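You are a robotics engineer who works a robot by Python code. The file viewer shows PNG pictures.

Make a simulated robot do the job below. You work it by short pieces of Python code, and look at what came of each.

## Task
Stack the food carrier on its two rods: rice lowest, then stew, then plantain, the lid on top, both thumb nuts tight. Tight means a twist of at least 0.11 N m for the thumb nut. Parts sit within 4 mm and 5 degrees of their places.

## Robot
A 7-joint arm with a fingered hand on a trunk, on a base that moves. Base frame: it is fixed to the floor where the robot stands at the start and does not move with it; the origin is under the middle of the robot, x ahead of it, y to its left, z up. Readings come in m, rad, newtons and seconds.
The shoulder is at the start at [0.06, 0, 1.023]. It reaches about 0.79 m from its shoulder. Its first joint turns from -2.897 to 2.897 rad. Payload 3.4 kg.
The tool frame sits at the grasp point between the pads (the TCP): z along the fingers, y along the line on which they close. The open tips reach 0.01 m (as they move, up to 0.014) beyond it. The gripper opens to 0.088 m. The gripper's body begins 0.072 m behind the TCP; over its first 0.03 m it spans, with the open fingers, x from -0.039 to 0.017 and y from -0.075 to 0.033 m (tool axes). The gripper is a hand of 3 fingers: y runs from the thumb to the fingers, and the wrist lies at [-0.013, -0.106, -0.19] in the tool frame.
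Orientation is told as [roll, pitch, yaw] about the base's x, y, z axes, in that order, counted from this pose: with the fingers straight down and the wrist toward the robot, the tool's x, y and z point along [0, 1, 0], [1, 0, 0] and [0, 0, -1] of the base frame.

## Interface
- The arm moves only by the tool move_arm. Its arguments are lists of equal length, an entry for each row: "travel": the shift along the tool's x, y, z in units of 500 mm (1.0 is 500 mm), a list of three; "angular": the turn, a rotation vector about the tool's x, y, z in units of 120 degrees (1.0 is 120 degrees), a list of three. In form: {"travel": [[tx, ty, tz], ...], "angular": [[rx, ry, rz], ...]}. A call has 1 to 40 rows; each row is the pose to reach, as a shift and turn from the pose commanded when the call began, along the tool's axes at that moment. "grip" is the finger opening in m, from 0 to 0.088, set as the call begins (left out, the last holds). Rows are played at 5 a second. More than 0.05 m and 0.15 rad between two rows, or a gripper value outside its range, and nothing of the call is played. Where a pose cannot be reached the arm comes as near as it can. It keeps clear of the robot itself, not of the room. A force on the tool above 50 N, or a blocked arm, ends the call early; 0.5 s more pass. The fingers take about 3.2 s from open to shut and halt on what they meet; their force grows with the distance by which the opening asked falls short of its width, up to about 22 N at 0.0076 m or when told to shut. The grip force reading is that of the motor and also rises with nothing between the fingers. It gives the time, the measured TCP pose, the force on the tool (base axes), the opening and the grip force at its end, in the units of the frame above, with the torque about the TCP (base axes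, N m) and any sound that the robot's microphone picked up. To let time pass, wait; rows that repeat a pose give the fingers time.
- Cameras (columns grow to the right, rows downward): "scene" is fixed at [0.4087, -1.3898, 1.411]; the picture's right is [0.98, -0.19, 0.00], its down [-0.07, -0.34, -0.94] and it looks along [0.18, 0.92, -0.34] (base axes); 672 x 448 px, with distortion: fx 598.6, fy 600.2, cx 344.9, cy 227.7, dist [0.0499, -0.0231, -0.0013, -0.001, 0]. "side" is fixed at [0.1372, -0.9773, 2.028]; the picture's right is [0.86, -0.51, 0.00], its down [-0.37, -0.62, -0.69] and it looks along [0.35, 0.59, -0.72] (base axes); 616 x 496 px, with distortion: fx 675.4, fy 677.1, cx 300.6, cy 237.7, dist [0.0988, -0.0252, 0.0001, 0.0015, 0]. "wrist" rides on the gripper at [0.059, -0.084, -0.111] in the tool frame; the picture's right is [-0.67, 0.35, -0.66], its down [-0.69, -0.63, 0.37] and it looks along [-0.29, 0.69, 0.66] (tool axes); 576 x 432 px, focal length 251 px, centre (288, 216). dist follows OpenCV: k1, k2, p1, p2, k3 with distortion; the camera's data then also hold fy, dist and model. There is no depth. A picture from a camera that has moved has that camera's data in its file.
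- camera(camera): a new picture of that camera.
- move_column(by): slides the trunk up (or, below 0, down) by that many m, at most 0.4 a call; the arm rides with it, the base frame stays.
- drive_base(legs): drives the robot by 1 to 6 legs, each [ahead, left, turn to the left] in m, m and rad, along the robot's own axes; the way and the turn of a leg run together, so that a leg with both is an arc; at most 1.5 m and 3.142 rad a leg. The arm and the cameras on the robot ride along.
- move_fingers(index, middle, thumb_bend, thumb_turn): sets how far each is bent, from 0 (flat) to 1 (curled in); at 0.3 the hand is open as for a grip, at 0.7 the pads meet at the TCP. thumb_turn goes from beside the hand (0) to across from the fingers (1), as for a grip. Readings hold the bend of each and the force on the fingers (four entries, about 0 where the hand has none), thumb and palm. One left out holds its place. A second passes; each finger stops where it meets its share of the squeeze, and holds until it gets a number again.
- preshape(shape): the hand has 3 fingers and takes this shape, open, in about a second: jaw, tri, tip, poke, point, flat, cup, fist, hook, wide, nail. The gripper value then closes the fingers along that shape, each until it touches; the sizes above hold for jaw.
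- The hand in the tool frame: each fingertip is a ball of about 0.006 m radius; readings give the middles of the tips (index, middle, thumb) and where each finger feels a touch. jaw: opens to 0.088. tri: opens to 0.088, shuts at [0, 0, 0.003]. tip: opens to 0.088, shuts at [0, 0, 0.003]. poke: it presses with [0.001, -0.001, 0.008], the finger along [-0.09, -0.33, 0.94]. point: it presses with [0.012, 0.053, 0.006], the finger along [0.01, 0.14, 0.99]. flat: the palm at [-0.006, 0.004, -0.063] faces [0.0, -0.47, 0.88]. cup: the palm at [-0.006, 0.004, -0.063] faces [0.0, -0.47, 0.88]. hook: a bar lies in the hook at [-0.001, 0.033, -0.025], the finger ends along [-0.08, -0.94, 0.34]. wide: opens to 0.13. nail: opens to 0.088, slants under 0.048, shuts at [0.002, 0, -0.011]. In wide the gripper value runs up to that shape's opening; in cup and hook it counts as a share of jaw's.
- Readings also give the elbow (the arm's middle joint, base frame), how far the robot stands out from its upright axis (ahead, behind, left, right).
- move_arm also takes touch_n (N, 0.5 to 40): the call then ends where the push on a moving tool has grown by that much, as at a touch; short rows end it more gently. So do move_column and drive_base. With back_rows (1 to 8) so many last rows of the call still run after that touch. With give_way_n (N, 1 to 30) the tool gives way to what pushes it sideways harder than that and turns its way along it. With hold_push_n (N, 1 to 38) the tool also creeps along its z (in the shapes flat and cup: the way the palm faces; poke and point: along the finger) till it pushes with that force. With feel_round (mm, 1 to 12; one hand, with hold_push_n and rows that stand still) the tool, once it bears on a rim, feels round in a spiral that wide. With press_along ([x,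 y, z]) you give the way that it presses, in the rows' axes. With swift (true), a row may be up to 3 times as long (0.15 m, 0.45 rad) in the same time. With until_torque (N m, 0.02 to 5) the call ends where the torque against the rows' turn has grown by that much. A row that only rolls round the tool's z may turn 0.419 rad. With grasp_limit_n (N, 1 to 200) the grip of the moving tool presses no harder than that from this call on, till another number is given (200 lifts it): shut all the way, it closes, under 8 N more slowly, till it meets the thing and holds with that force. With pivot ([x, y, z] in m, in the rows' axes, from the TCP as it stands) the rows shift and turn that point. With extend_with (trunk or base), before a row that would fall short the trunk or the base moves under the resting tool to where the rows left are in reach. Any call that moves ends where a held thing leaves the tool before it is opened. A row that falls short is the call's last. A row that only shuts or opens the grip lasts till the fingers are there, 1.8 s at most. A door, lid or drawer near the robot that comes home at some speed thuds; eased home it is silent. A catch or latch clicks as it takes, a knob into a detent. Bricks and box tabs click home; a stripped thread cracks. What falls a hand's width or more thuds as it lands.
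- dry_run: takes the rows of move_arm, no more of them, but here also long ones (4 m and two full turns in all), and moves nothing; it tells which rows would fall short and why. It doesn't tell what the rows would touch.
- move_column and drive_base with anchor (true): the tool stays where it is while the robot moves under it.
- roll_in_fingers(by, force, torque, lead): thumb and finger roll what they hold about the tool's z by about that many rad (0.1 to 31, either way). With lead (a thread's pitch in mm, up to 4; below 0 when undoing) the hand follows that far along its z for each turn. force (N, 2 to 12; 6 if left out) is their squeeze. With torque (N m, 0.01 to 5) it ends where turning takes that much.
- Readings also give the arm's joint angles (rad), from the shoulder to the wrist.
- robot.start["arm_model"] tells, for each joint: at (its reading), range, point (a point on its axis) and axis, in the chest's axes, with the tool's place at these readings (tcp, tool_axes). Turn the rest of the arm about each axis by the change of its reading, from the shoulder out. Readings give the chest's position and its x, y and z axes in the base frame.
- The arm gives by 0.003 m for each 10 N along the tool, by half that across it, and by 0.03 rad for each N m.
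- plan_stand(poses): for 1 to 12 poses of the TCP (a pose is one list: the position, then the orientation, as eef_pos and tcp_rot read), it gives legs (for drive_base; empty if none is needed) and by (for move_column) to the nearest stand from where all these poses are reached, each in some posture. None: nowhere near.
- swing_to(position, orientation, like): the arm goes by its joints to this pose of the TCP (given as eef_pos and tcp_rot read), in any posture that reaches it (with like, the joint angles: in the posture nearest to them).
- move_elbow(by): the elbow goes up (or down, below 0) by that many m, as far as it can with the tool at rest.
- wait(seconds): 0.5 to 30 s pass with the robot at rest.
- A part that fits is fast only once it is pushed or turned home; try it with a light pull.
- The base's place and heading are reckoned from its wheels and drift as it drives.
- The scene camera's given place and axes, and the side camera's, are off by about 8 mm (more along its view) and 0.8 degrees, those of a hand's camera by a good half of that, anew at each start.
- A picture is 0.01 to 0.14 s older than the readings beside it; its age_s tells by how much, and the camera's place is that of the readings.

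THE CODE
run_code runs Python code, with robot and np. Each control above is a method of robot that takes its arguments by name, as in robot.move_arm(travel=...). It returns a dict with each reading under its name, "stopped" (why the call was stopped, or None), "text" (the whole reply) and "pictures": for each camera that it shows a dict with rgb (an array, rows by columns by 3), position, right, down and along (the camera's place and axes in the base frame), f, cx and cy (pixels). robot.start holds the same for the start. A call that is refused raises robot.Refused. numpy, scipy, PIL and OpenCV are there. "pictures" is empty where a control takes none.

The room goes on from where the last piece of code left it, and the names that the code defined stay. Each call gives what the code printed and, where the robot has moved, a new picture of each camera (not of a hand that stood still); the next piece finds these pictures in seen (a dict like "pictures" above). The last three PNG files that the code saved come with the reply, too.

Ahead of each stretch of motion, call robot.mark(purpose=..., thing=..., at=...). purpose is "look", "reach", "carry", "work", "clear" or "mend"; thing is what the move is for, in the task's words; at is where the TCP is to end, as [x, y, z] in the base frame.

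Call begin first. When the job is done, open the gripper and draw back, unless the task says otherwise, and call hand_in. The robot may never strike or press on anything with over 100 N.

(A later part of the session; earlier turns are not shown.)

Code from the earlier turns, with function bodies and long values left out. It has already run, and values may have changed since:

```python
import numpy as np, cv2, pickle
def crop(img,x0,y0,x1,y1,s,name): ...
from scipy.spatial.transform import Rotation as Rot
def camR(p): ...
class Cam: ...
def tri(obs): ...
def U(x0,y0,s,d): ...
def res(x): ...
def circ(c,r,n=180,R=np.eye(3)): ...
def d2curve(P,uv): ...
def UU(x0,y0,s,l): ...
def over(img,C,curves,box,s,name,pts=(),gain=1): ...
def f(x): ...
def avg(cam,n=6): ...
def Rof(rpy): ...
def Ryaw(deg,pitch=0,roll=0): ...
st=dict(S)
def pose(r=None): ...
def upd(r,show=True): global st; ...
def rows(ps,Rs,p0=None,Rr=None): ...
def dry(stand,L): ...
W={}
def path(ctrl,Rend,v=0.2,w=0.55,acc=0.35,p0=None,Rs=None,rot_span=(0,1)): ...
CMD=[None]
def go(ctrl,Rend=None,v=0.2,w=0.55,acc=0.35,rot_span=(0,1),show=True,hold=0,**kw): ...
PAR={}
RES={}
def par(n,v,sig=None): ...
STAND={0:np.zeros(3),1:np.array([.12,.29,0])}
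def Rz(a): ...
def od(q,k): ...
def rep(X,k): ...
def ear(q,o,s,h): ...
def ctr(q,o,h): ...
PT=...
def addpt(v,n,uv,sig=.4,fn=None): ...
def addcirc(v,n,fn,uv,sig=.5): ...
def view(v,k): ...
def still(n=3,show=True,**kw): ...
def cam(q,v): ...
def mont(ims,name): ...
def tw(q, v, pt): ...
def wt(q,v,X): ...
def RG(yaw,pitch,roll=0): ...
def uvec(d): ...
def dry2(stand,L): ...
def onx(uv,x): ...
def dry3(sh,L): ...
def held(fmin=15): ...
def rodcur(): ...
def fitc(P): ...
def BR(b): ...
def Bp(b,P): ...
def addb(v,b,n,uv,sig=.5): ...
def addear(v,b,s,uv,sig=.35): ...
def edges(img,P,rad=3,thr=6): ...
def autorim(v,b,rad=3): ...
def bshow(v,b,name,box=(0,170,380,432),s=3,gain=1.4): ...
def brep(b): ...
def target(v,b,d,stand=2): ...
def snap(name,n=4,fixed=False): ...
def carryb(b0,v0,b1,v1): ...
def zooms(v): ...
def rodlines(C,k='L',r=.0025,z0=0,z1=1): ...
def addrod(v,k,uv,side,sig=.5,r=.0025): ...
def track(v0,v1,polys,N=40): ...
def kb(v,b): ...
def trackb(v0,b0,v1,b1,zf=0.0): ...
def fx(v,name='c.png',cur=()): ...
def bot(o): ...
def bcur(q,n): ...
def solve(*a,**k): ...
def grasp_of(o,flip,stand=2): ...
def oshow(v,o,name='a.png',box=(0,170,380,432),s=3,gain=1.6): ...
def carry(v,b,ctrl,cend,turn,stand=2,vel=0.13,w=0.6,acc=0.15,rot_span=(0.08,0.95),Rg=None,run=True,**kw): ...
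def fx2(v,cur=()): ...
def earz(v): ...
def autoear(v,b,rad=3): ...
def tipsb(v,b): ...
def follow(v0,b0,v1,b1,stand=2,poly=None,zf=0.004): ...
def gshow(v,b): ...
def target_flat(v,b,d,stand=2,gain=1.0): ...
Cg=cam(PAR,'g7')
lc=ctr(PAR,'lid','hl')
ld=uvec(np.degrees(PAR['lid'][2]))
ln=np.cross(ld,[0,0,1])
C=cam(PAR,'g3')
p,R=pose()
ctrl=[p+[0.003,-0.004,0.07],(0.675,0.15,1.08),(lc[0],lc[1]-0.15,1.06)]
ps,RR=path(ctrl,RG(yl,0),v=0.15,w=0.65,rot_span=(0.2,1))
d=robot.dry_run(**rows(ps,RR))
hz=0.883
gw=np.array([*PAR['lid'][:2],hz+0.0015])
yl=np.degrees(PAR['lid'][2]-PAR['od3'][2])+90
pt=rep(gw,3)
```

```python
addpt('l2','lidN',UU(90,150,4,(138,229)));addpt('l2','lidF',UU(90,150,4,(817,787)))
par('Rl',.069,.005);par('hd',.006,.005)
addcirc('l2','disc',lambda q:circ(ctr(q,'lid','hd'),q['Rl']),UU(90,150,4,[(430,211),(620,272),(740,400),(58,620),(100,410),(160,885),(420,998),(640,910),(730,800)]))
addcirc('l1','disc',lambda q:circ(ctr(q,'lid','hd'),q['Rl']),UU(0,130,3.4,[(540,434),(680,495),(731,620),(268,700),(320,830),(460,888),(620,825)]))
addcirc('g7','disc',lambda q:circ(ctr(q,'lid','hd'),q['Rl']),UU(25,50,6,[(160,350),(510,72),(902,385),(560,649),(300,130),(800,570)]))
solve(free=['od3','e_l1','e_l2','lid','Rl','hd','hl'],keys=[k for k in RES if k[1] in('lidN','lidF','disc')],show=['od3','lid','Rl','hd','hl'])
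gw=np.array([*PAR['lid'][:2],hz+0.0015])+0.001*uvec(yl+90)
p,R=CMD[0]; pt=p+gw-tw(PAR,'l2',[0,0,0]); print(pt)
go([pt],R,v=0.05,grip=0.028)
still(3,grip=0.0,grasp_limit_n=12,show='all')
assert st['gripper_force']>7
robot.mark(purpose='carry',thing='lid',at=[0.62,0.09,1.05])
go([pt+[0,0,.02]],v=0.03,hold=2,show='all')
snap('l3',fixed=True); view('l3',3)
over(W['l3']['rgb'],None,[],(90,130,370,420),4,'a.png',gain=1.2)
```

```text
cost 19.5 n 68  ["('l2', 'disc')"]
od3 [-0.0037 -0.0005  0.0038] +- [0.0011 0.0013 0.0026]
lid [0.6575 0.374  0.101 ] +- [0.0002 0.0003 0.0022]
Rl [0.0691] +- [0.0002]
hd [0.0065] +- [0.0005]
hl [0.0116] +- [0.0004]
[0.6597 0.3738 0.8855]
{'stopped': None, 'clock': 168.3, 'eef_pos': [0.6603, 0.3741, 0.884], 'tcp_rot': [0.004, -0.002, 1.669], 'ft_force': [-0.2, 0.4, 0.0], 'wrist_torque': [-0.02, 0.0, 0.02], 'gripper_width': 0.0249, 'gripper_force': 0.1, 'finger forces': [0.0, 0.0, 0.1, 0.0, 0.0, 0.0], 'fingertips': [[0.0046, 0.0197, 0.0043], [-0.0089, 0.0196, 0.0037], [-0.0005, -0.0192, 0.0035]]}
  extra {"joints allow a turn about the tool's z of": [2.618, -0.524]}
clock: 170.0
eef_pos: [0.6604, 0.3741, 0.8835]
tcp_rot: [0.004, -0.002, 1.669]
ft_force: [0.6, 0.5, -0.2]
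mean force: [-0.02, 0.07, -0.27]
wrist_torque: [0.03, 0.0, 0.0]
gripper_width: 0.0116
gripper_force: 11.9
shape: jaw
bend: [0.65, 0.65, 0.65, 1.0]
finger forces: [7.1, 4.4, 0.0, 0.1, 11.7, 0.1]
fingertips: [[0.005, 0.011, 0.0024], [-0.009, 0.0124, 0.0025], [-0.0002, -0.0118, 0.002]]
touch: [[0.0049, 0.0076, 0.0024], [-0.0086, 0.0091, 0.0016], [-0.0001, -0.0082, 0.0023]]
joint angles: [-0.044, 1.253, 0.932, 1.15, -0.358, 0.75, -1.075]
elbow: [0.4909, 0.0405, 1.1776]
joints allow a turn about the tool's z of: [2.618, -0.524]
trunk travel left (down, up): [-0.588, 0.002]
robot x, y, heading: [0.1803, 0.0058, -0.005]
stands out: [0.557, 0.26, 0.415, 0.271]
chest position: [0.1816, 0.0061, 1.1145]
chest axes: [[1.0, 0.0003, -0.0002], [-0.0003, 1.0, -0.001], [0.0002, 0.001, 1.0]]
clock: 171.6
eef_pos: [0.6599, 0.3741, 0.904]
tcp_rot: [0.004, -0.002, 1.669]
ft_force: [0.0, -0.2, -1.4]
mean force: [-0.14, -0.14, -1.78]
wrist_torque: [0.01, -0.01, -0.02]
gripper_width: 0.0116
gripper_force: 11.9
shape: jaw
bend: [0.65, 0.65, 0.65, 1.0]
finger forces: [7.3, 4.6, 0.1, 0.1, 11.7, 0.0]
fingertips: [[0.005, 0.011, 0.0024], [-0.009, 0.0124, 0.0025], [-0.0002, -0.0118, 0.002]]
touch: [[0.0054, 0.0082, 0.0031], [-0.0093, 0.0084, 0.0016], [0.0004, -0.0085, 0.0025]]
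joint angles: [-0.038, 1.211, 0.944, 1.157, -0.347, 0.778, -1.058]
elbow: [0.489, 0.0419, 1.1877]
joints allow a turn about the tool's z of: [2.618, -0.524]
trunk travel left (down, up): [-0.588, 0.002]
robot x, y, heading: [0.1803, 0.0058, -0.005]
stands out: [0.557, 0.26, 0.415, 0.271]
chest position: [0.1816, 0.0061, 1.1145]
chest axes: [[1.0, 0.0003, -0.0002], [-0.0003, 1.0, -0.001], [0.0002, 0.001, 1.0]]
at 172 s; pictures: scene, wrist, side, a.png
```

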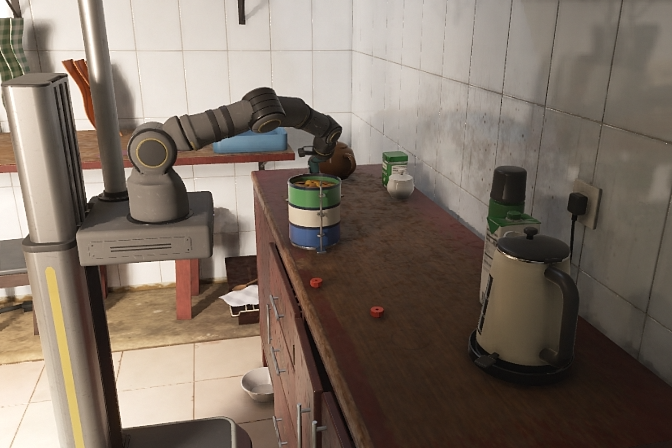

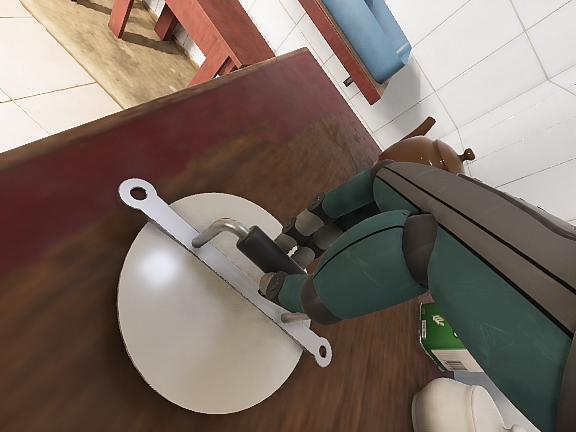

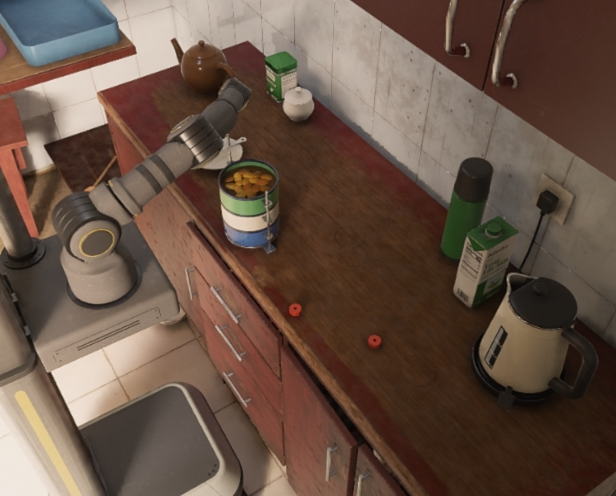

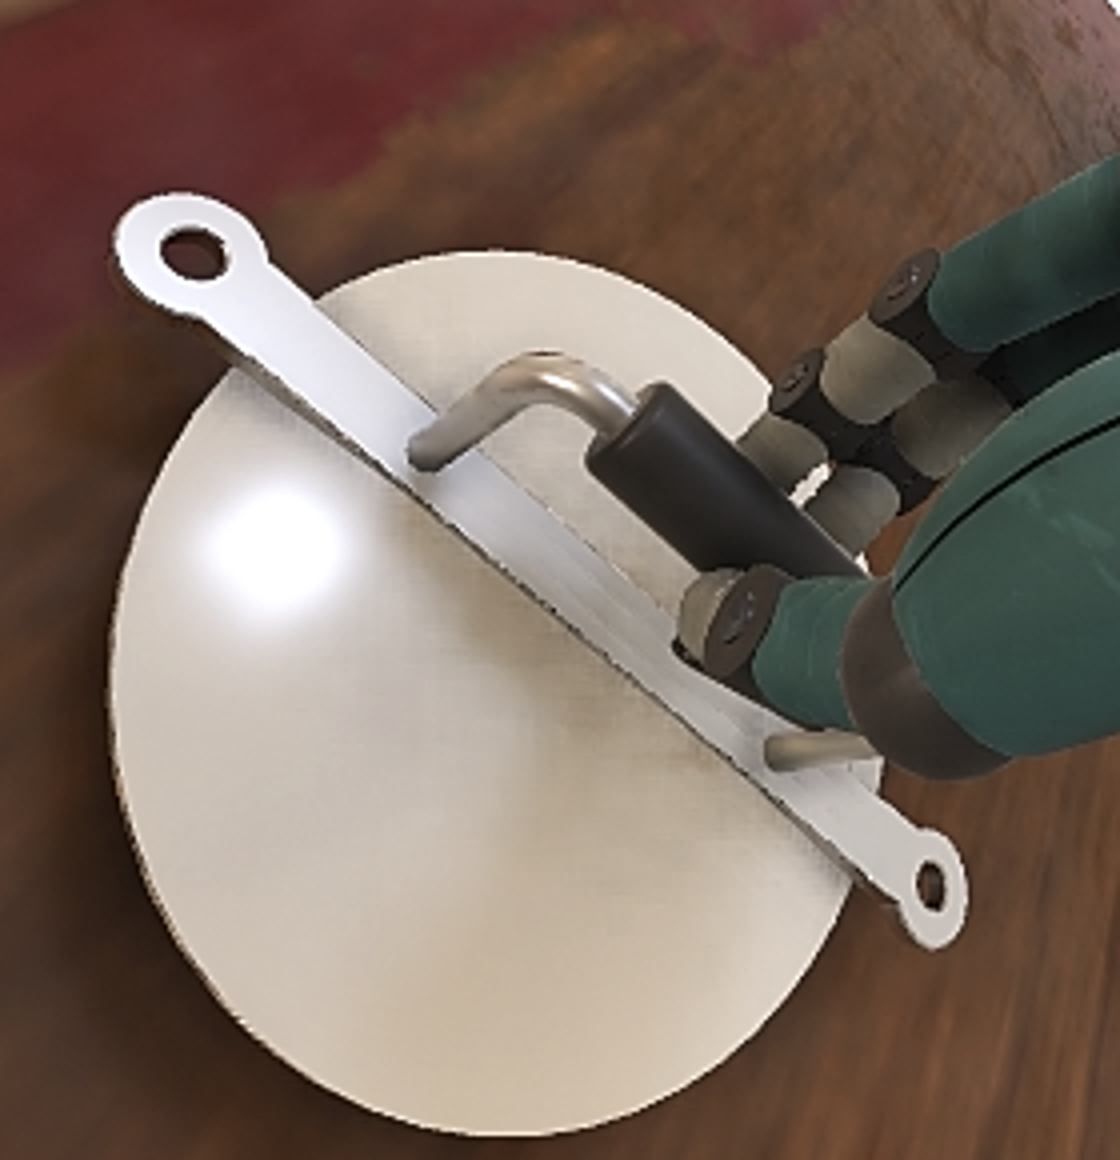

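```python
_bcur2=bcur
def bcur(q,n): return circ([0,0,q['hd'][0]-q['hl'][0]],q['Rl'],120) if n=='disc' else _bcur2(q,n)
par('L3',[*PAR['lid'][:2],.863,0,0,PAR['lid'][2]+np.pi])
def lidobs(v,b,eL,eR,disc):
    addpt(v,b+'eL',eL,fn=lambda q:Bp(q[b],[q['a'][0],0,0]));addpt(v,b+'eR',eR,fn=lambda q:Bp(q[b],[-q['a'][0],0,0]));addb(v,b,'disc',disc,.6)
LO=(UU(90,130,4,(195,253)),UU(90,130,4,(931,885)),UU(90,130,4,[(495,249),(660,295),(765,382),(110,680),(160,470),(240,1015),(520,1136),(740,1050),(845,890)]))
lidobs('l3','L3',*LO); solve(free=['L3'],keys=kb('l3','L3'),show=False); brep('L3')
ce=ctr(PAR,'rod','hr')+[-.016,0,.024]
carry('l3','L3',[(0.657,0.374,0.99),(0.645,0.33,1.065),(0.61,0.17,1.06)],ce,PAR['rod'][2]-PAR['L3'][5],stand=3,vel=0.14,acc=.2,rot_span=(.2,.95))
snap('l4',fixed=True); view('l4',3); carryb('L3','l3','L4','l4'); brep('L4')
def lshow(v,b): 
    over(W[v]['rgb'],cam(PAR,v),[Bp(PAR[b],bcur(PAR,n)) for n in('disc','holeL','holeR')],(90,130,370,420),4,'a.png',[PT[k](PAR) for k in('Lt','Rt')],1.1); fx2(v)
lshow('l4','L4')
```

```text
cost 2.4 n 13  []
tilt/yaw deg [  1.5005   0.2529 185.5491] rod yaw 92.76979017574713 
 L ear-tip mm [ -37.0633  189.8892 -156.2813] R [ 120.6124  372.3093 -155.5463]
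22 every row is in reach
fingertips at the last pose, as now bent (base frame): [[0.612, 0.1, 1.082], [0.614, 0.086, 1.082], [0.589, 0.094, 1.082]]
clock: 177.1
eef_pos: [0.5988, 0.0954, 1.0854]
tcp_rot: [0.001, -0.029, 0.044]
ft_force: [0.3, 0.2, -1.8]
wrist_torque: [0.0, -0.02, -0.03]
gripper_width: 0.0097
gripper_force: 12.1
shape: jaw
bend: [0.66, 0.65, 0.65, 1.0]
finger forces: [7.5, 4.1, 0.0, 0.0, 11.3, 0.0]
fingertips: [[0.005, 0.011, 0.0024], [-0.0078, 0.0117, 0.003], [-0.0017, -0.0119, 0.003]]
touch: [[0.0049, 0.0067, 0.0028], [-0.0087, 0.0077, 0.0026], [-0.001, -0.0077, 0.0025]]
joint angles: [0.698, -0.428, 0.833, 2.283, 0.457, 0.51, -0.173]
elbow: [0.1907, 0.0805, 1.3614]
joints allow a turn about the tool's z of: [0.0, -3.491]
trunk travel left (down, up): [-0.588, 0.002]
robot x, y, heading: [0.1803, 0.0058, -0.005]
stands out: [0.464, 0.26, 0.271, 0.271]
chest position: [0.1805, 0.0058, 1.1147]
chest axes: [[1.0, 0.0003, 0.0005], [-0.0003, 1.0, -0.0008], [-0.0005, 0.0008, 1.0]]
tilt/yaw deg [-0.0358  0.4012 92.3358] rod yaw 92.76979017574713 
 L ear-tip mm [-19.3023   3.8324  24.9575] R [-20.5629   3.7803  26.1234]
at 177 s; pictures: scene, wrist, side, a.png, c.png
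```

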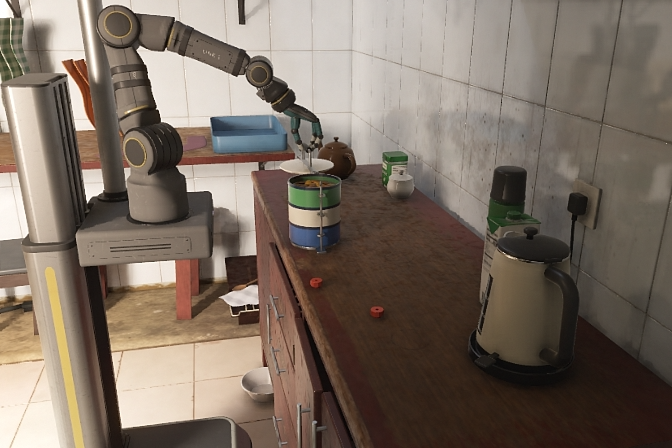

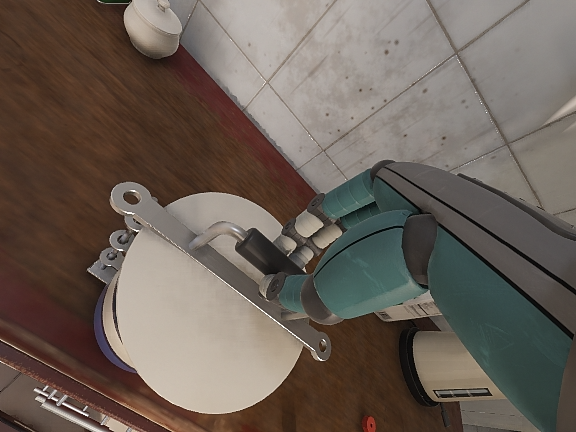

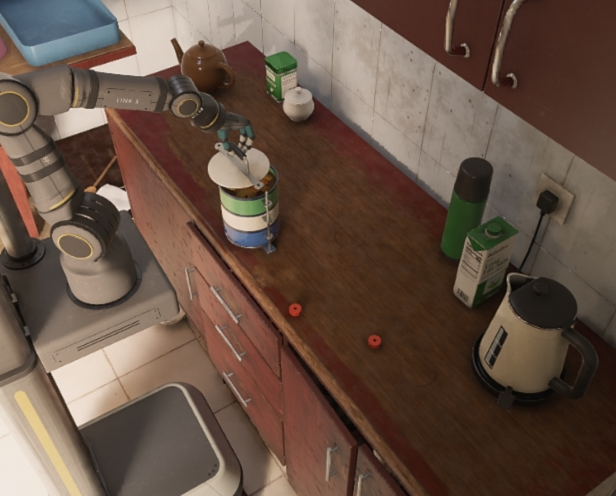

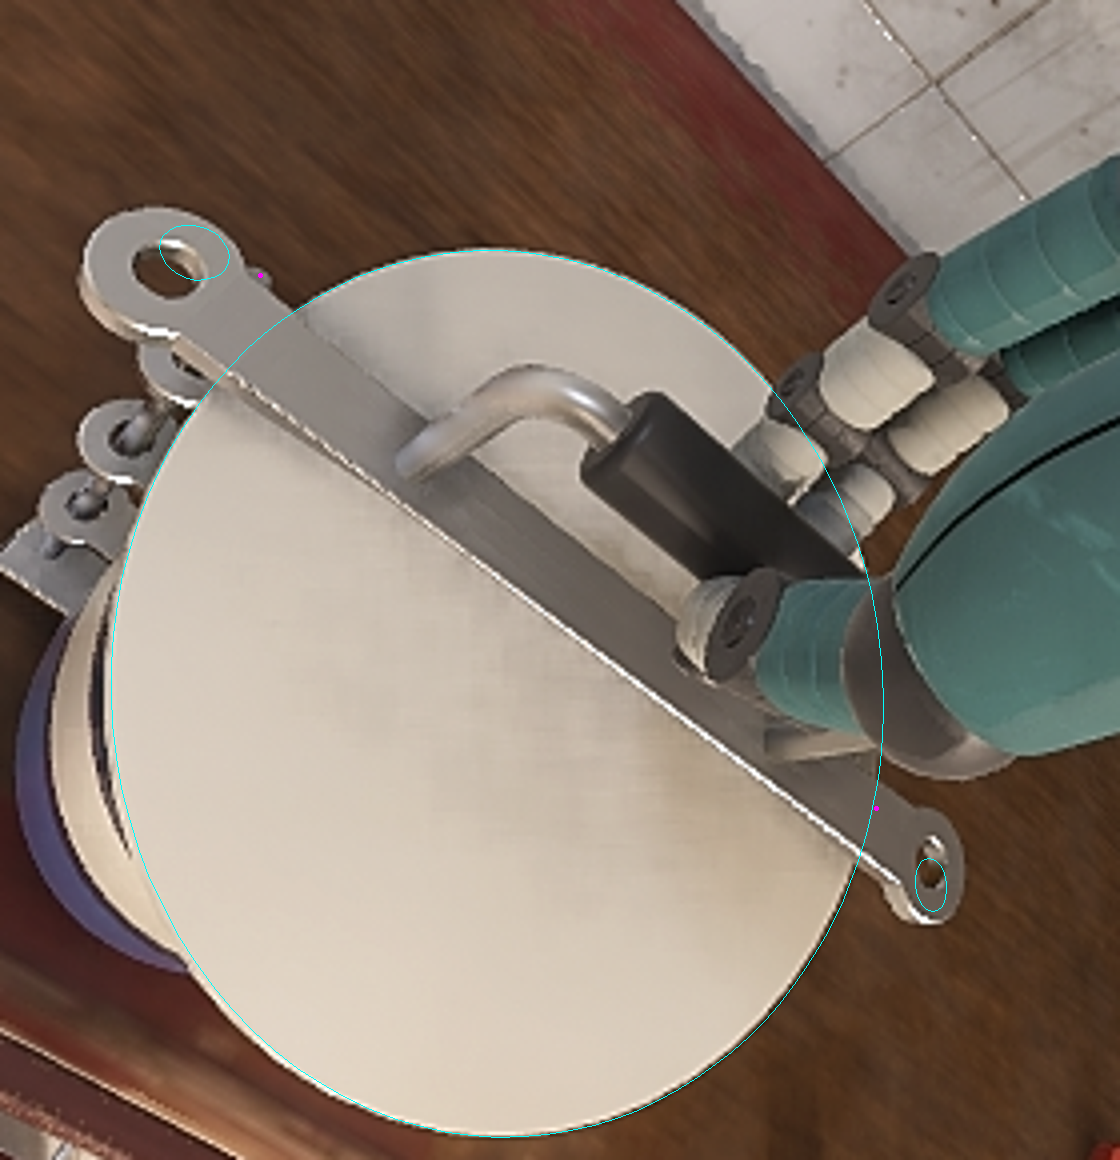

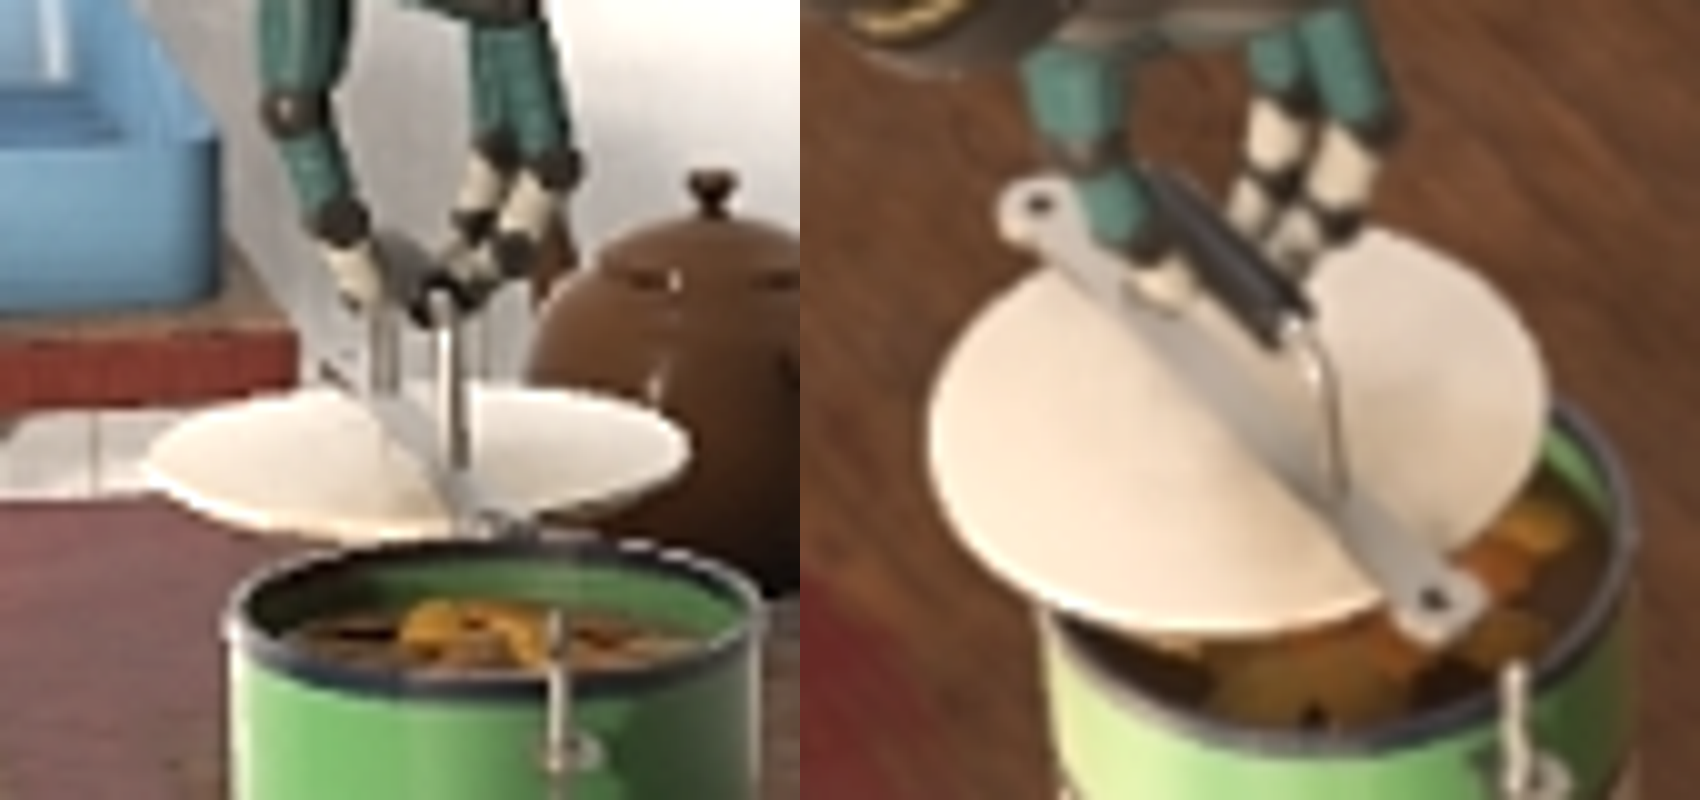

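```python
lidobs('l4','L4',UU(90,130,4,(168,268)),UU(90,130,4,(933,862)),UU(90,130,4,[(495,248),(660,293),(765,384),(107,680),(160,465),(240,1025),(500,1137),(740,1046),(842,890)]))
addpt('side','L4eL',UU(195,125,10,(240,205)),.3,fn=lambda q:Bp(q['L4'],[q['a'][0],0,-.001]));addear('side','L4',-1,UU(195,125,10,(633,598)),.3)
addpt('l4','Lb',UU(90,130,4,(52,548)),.5);addpt('l4','Lt',UU(90,130,4,(255,281)),.7)
def redc(v,uv,r=14):
    im=W[v]['rgb'].astype(float); x0,y0=int(uv[0]-r),int(uv[1]-r); return over(W[v]['rgb'],None,[],(x0,y0,x0+2*r,y0+2*r),16,None),(x0,y0)
solve(free=['L4','e_l4','od3','e_l1','e_l2'],keys=kb('l4','L4')+[k for k in RES if k[0] in('l1','l2')],show=['od3']); brep('L4')
pt,Rt=target('l4','L4',np.array([0,0,.008]),3); p0,_=CMD[0]
go([(pt[0],pt[1],p0[2]-.004),pt],Rt,v=0.03,w=0.15,rot_span=(0,.7),hold=1)
POLY4=[[(25,40),(105,40),(115,80),(190,85),(250,150),(230,170),(100,160),(85,230),(30,240)]]
def lfollow(v0,b0,v1,b1):
    snap(v1,fixed=True); view(v1,3); track(v0,v1,POLY4); solve(free=['e_'+v1],keys=[(v1,'trk'+v0)],show=False); carryb(b0,v0,b1,v1); brep(b1); lshow(v1,b1)
    mont([over(W[v1]['rgb'],None,[],(100,170,170,240),10,None,gain=1.2),over(W[v1]['rgb'],None,[],(295,320,345,370),14,None,gain=1.4)],'b.png')
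lfollow('l4','L4','l5','L5')
```

```text
cost 19.4 n 66  ["('l2', 'disc')"]
od3 [-0.0034 -0.0003  0.0037] +- [0.0007 0.0009 0.0018]
tilt/yaw deg [-0.3226  0.1065 95.305 ] rod yaw 92.76979017574713 
 L ear-tip mm [-23.1967   4.1824  25.94  ] R [-15.849    4.7013  26.2495]
{'stopped': None, 'clock': 178.8, 'eef_pos': [0.6205, 0.0893, 1.067], 'tcp_rot': [0.009, -0.019, 0.004], 'ft_force': [0.5, 0.8, -1.2], 'wrist_torque': [-0.01, 0.0, 0.03], 'gripper_width': 0.0098, 'gripper_force': 11.8, 'finger forces': [7.8, 3.9, 0.0, 0.1, 11.6, 0.1], 'fingertips': [[0.005, 0.011, 0.0024], [-0.0078, 0.0117, 0.003], [0.0001, -0.0121, 0.0033]]}
  extra {'touch': [[0.0052, 0.0068, 0.0032], [-0.009, 0.0081, 0.0029], [0.0005, -0.0079, 0.0018]], "joints allow a turn about the tool's z of": [2.967, -3.491]}
tracked 34 [ 2.204  -1.1954] [0.4028 0.3569]
cost 5.6 n 74  []
tilt/yaw deg [-0.043  -0.4132 92.9871] rod yaw 92.76979017574713 
 L ear-tip mm [ 0.793  -2.3189  6.9705] R [ 1.4239 -2.2829  5.7698]
at 179 s; pictures: scene, wrist, side, a.png, c.png, b.png
```

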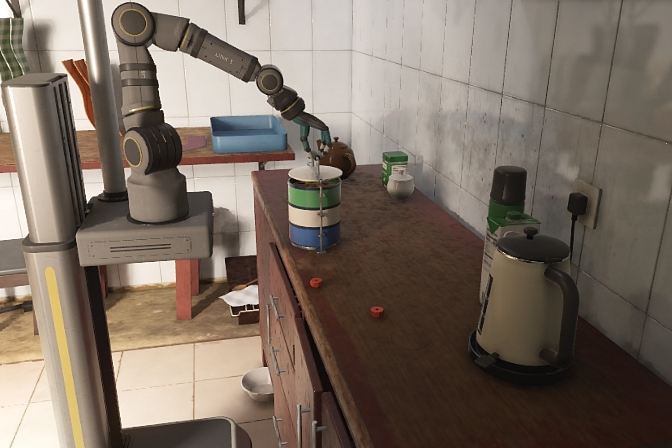

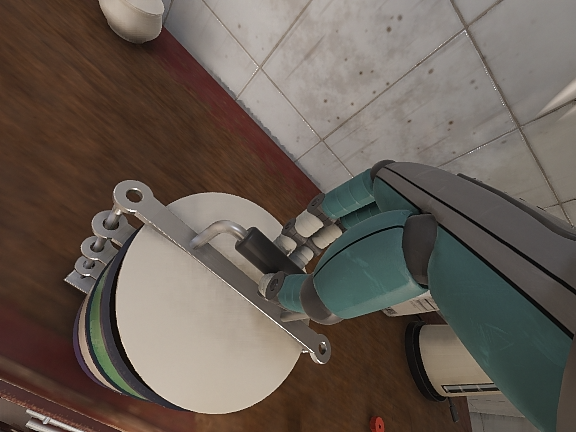

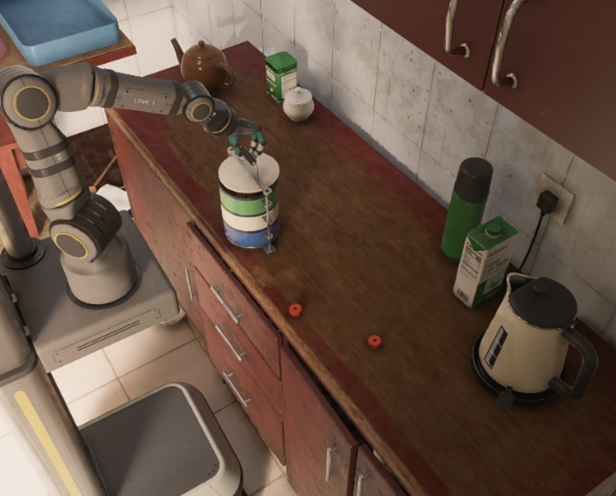

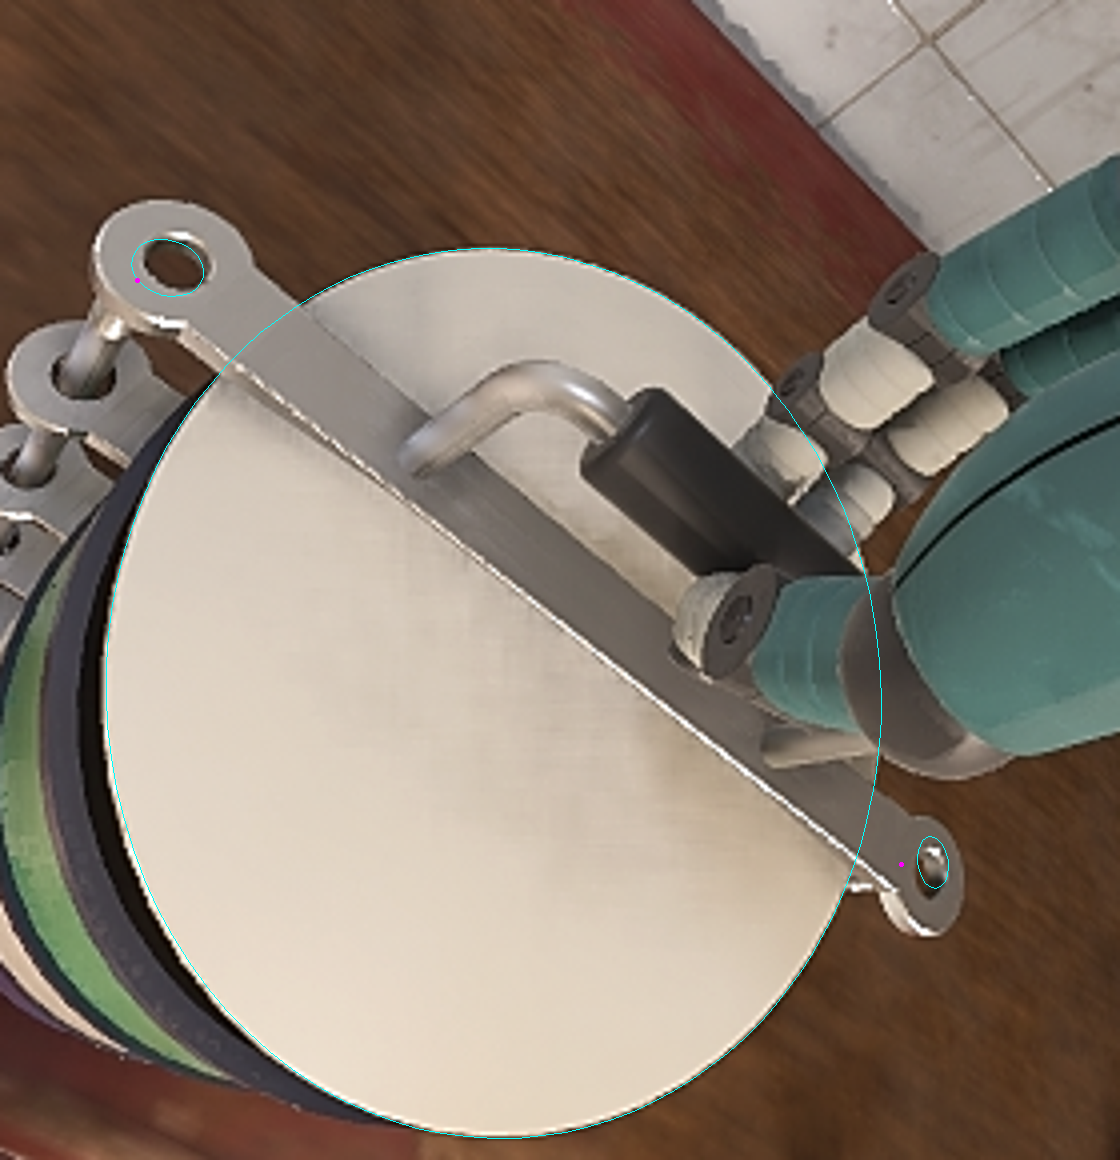

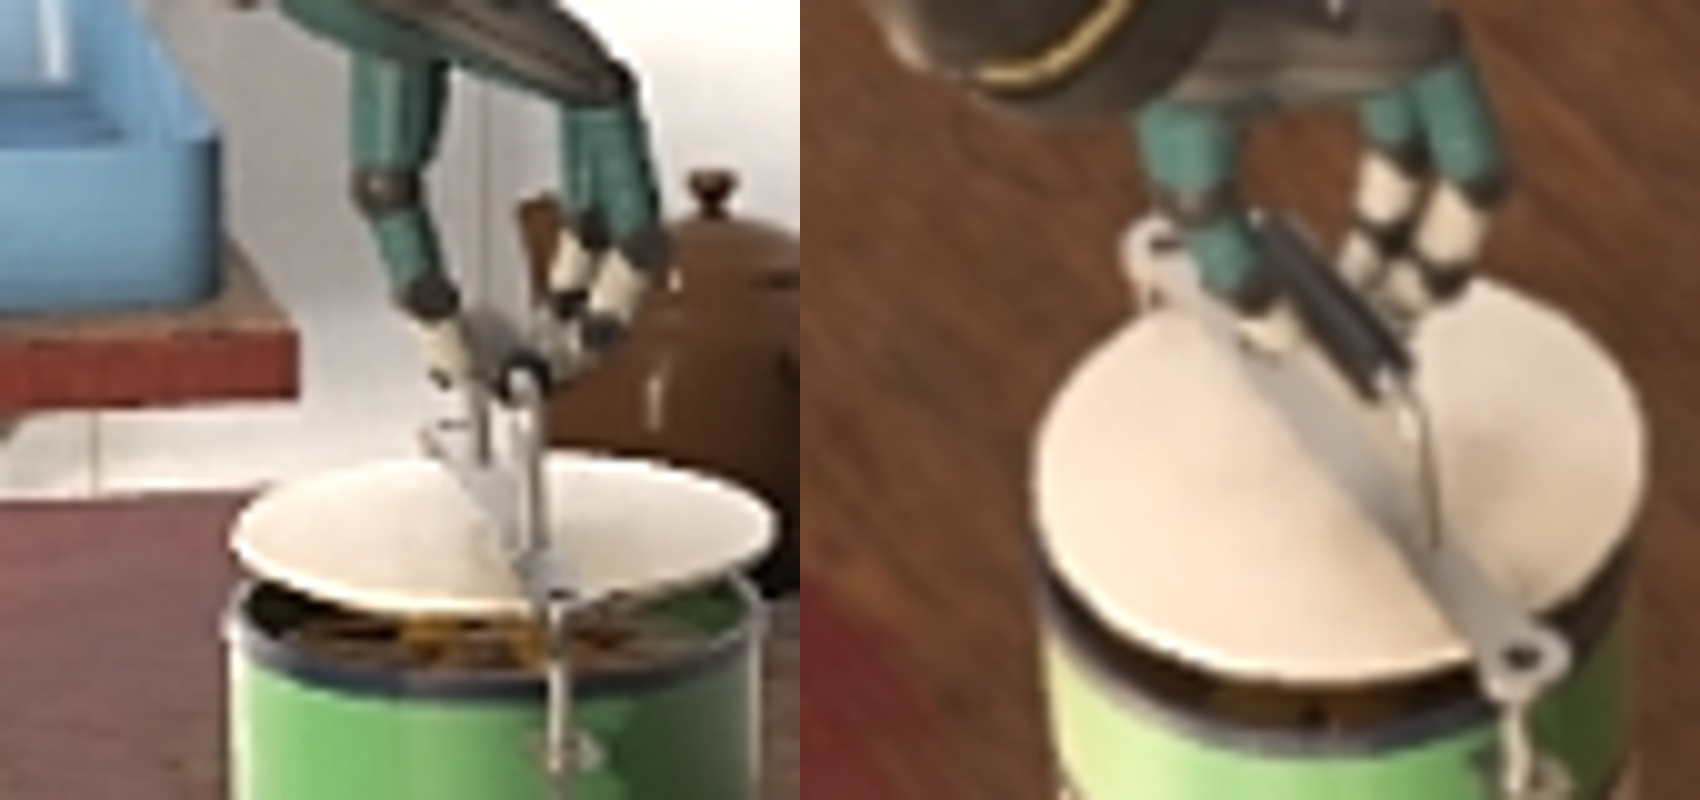

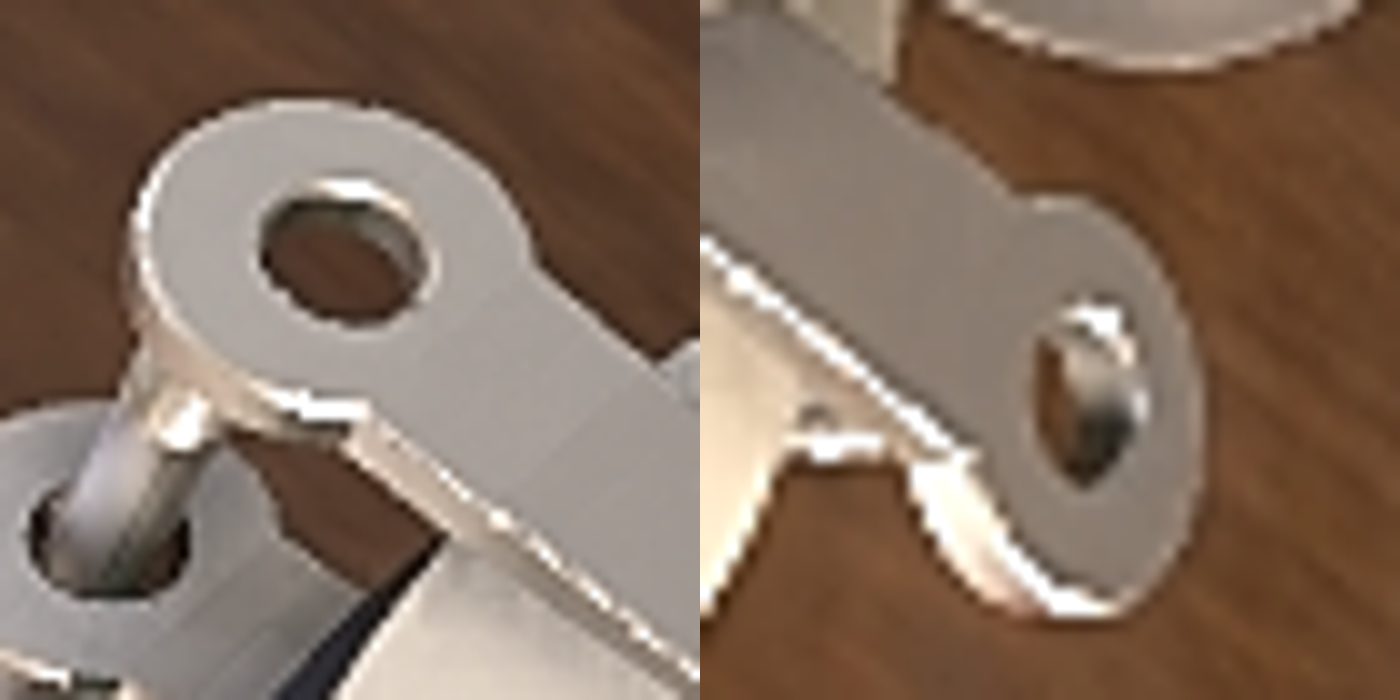

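```python
DISC=UU(90,130,4,[(495,248),(660,293),(765,384),(104,680),(160,462),(240,1025),(500,1138),(740,1047),(843,890)])
lidobs('l5','L5',UU(100,170,10,(347,253)),UU(295,320,14,(390,395)),DISC)
addpt('side','L5eL',UU(195,125,10,(365,243)),.4,fn=lambda q:Bp(q['L5'],[q['a'][0],0,-.001]));addear('side','L5',-1,UU(195,125,10,(722,655)),.3);addear('scene','L5',-1,UU(265,120,10,(562,598)),.4)
def addaxis(v,k,uv,sig=.4): addrod(v,k,uv,0,sig)
addaxis('l5','L',UU(100,170,10,[(112,522),(152,438)]))
solve(free=['L5','L4','e_l5','e_l4','od3','e_l1','e_l2'],keys=kb('l5','L5')+kb('l4','L4')+[k for k in RES if k[0] in('l1','l2')],show=['od3']); brep('L5')
pt,Rt=target_flat('l5','L5',np.array([0,0,.006]),3,gain=.9)
go([pt],Rt,v=0.015,w=0.15,hold=1)
lfollow('l5','L5','l6','L6')
```

```text
cost 31.2 n 161  ["('l2', 'disc')"]
od3 [-0.0025 -0.001   0.0051] +- [0.0006 0.0008 0.0017]
tilt/yaw deg [ 0.0949 -0.2282 91.7813] rod yaw 92.76979017574713 
 L ear-tip mm [ 3.2607 -2.5697  7.2136] R [ 0.3898 -2.6824  6.5504]
{'stopped': None, 'clock': 179.6, 'eef_pos': [0.6194, 0.092, 1.0674], 'tcp_rot': [0.007, -0.021, 0.013], 'ft_force': [0.2, -1.7, -1.0], 'wrist_torque': [0.02, 0.02, 0.02], 'gripper_width': 0.0098, 'gripper_force': 11.8, 'finger forces': [7.8, 3.9, 0.0, 0.1, 11.5, 0.1], 'fingertips': [[0.005, 0.011, 0.0024], [-0.0078, 0.0117, 0.003], [0.0001, -0.0121, 0.0033]]}
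  extra {'touch': [[0.005, 0.0067, 0.0025], [-0.0087, 0.0081, 0.0033], [-0.0002, -0.0071, 0.0022]], "joints allow a turn about the tool's z of": [2.967, -3.491]}
tracked 36 [-0.2021  0.1893] [0.1537 0.0806]
cost 1.2 n 78  []
tilt/yaw deg [ 0.1149 -0.1792 92.4161] rod yaw 92.76979017574713 
 L ear-tip mm [ 1.5751 -0.1054  6.8406] R [ 0.5477 -0.1511  6.3197]
at 180 s; pictures: scene, wrist, side, a.png, c.png, b.png
```

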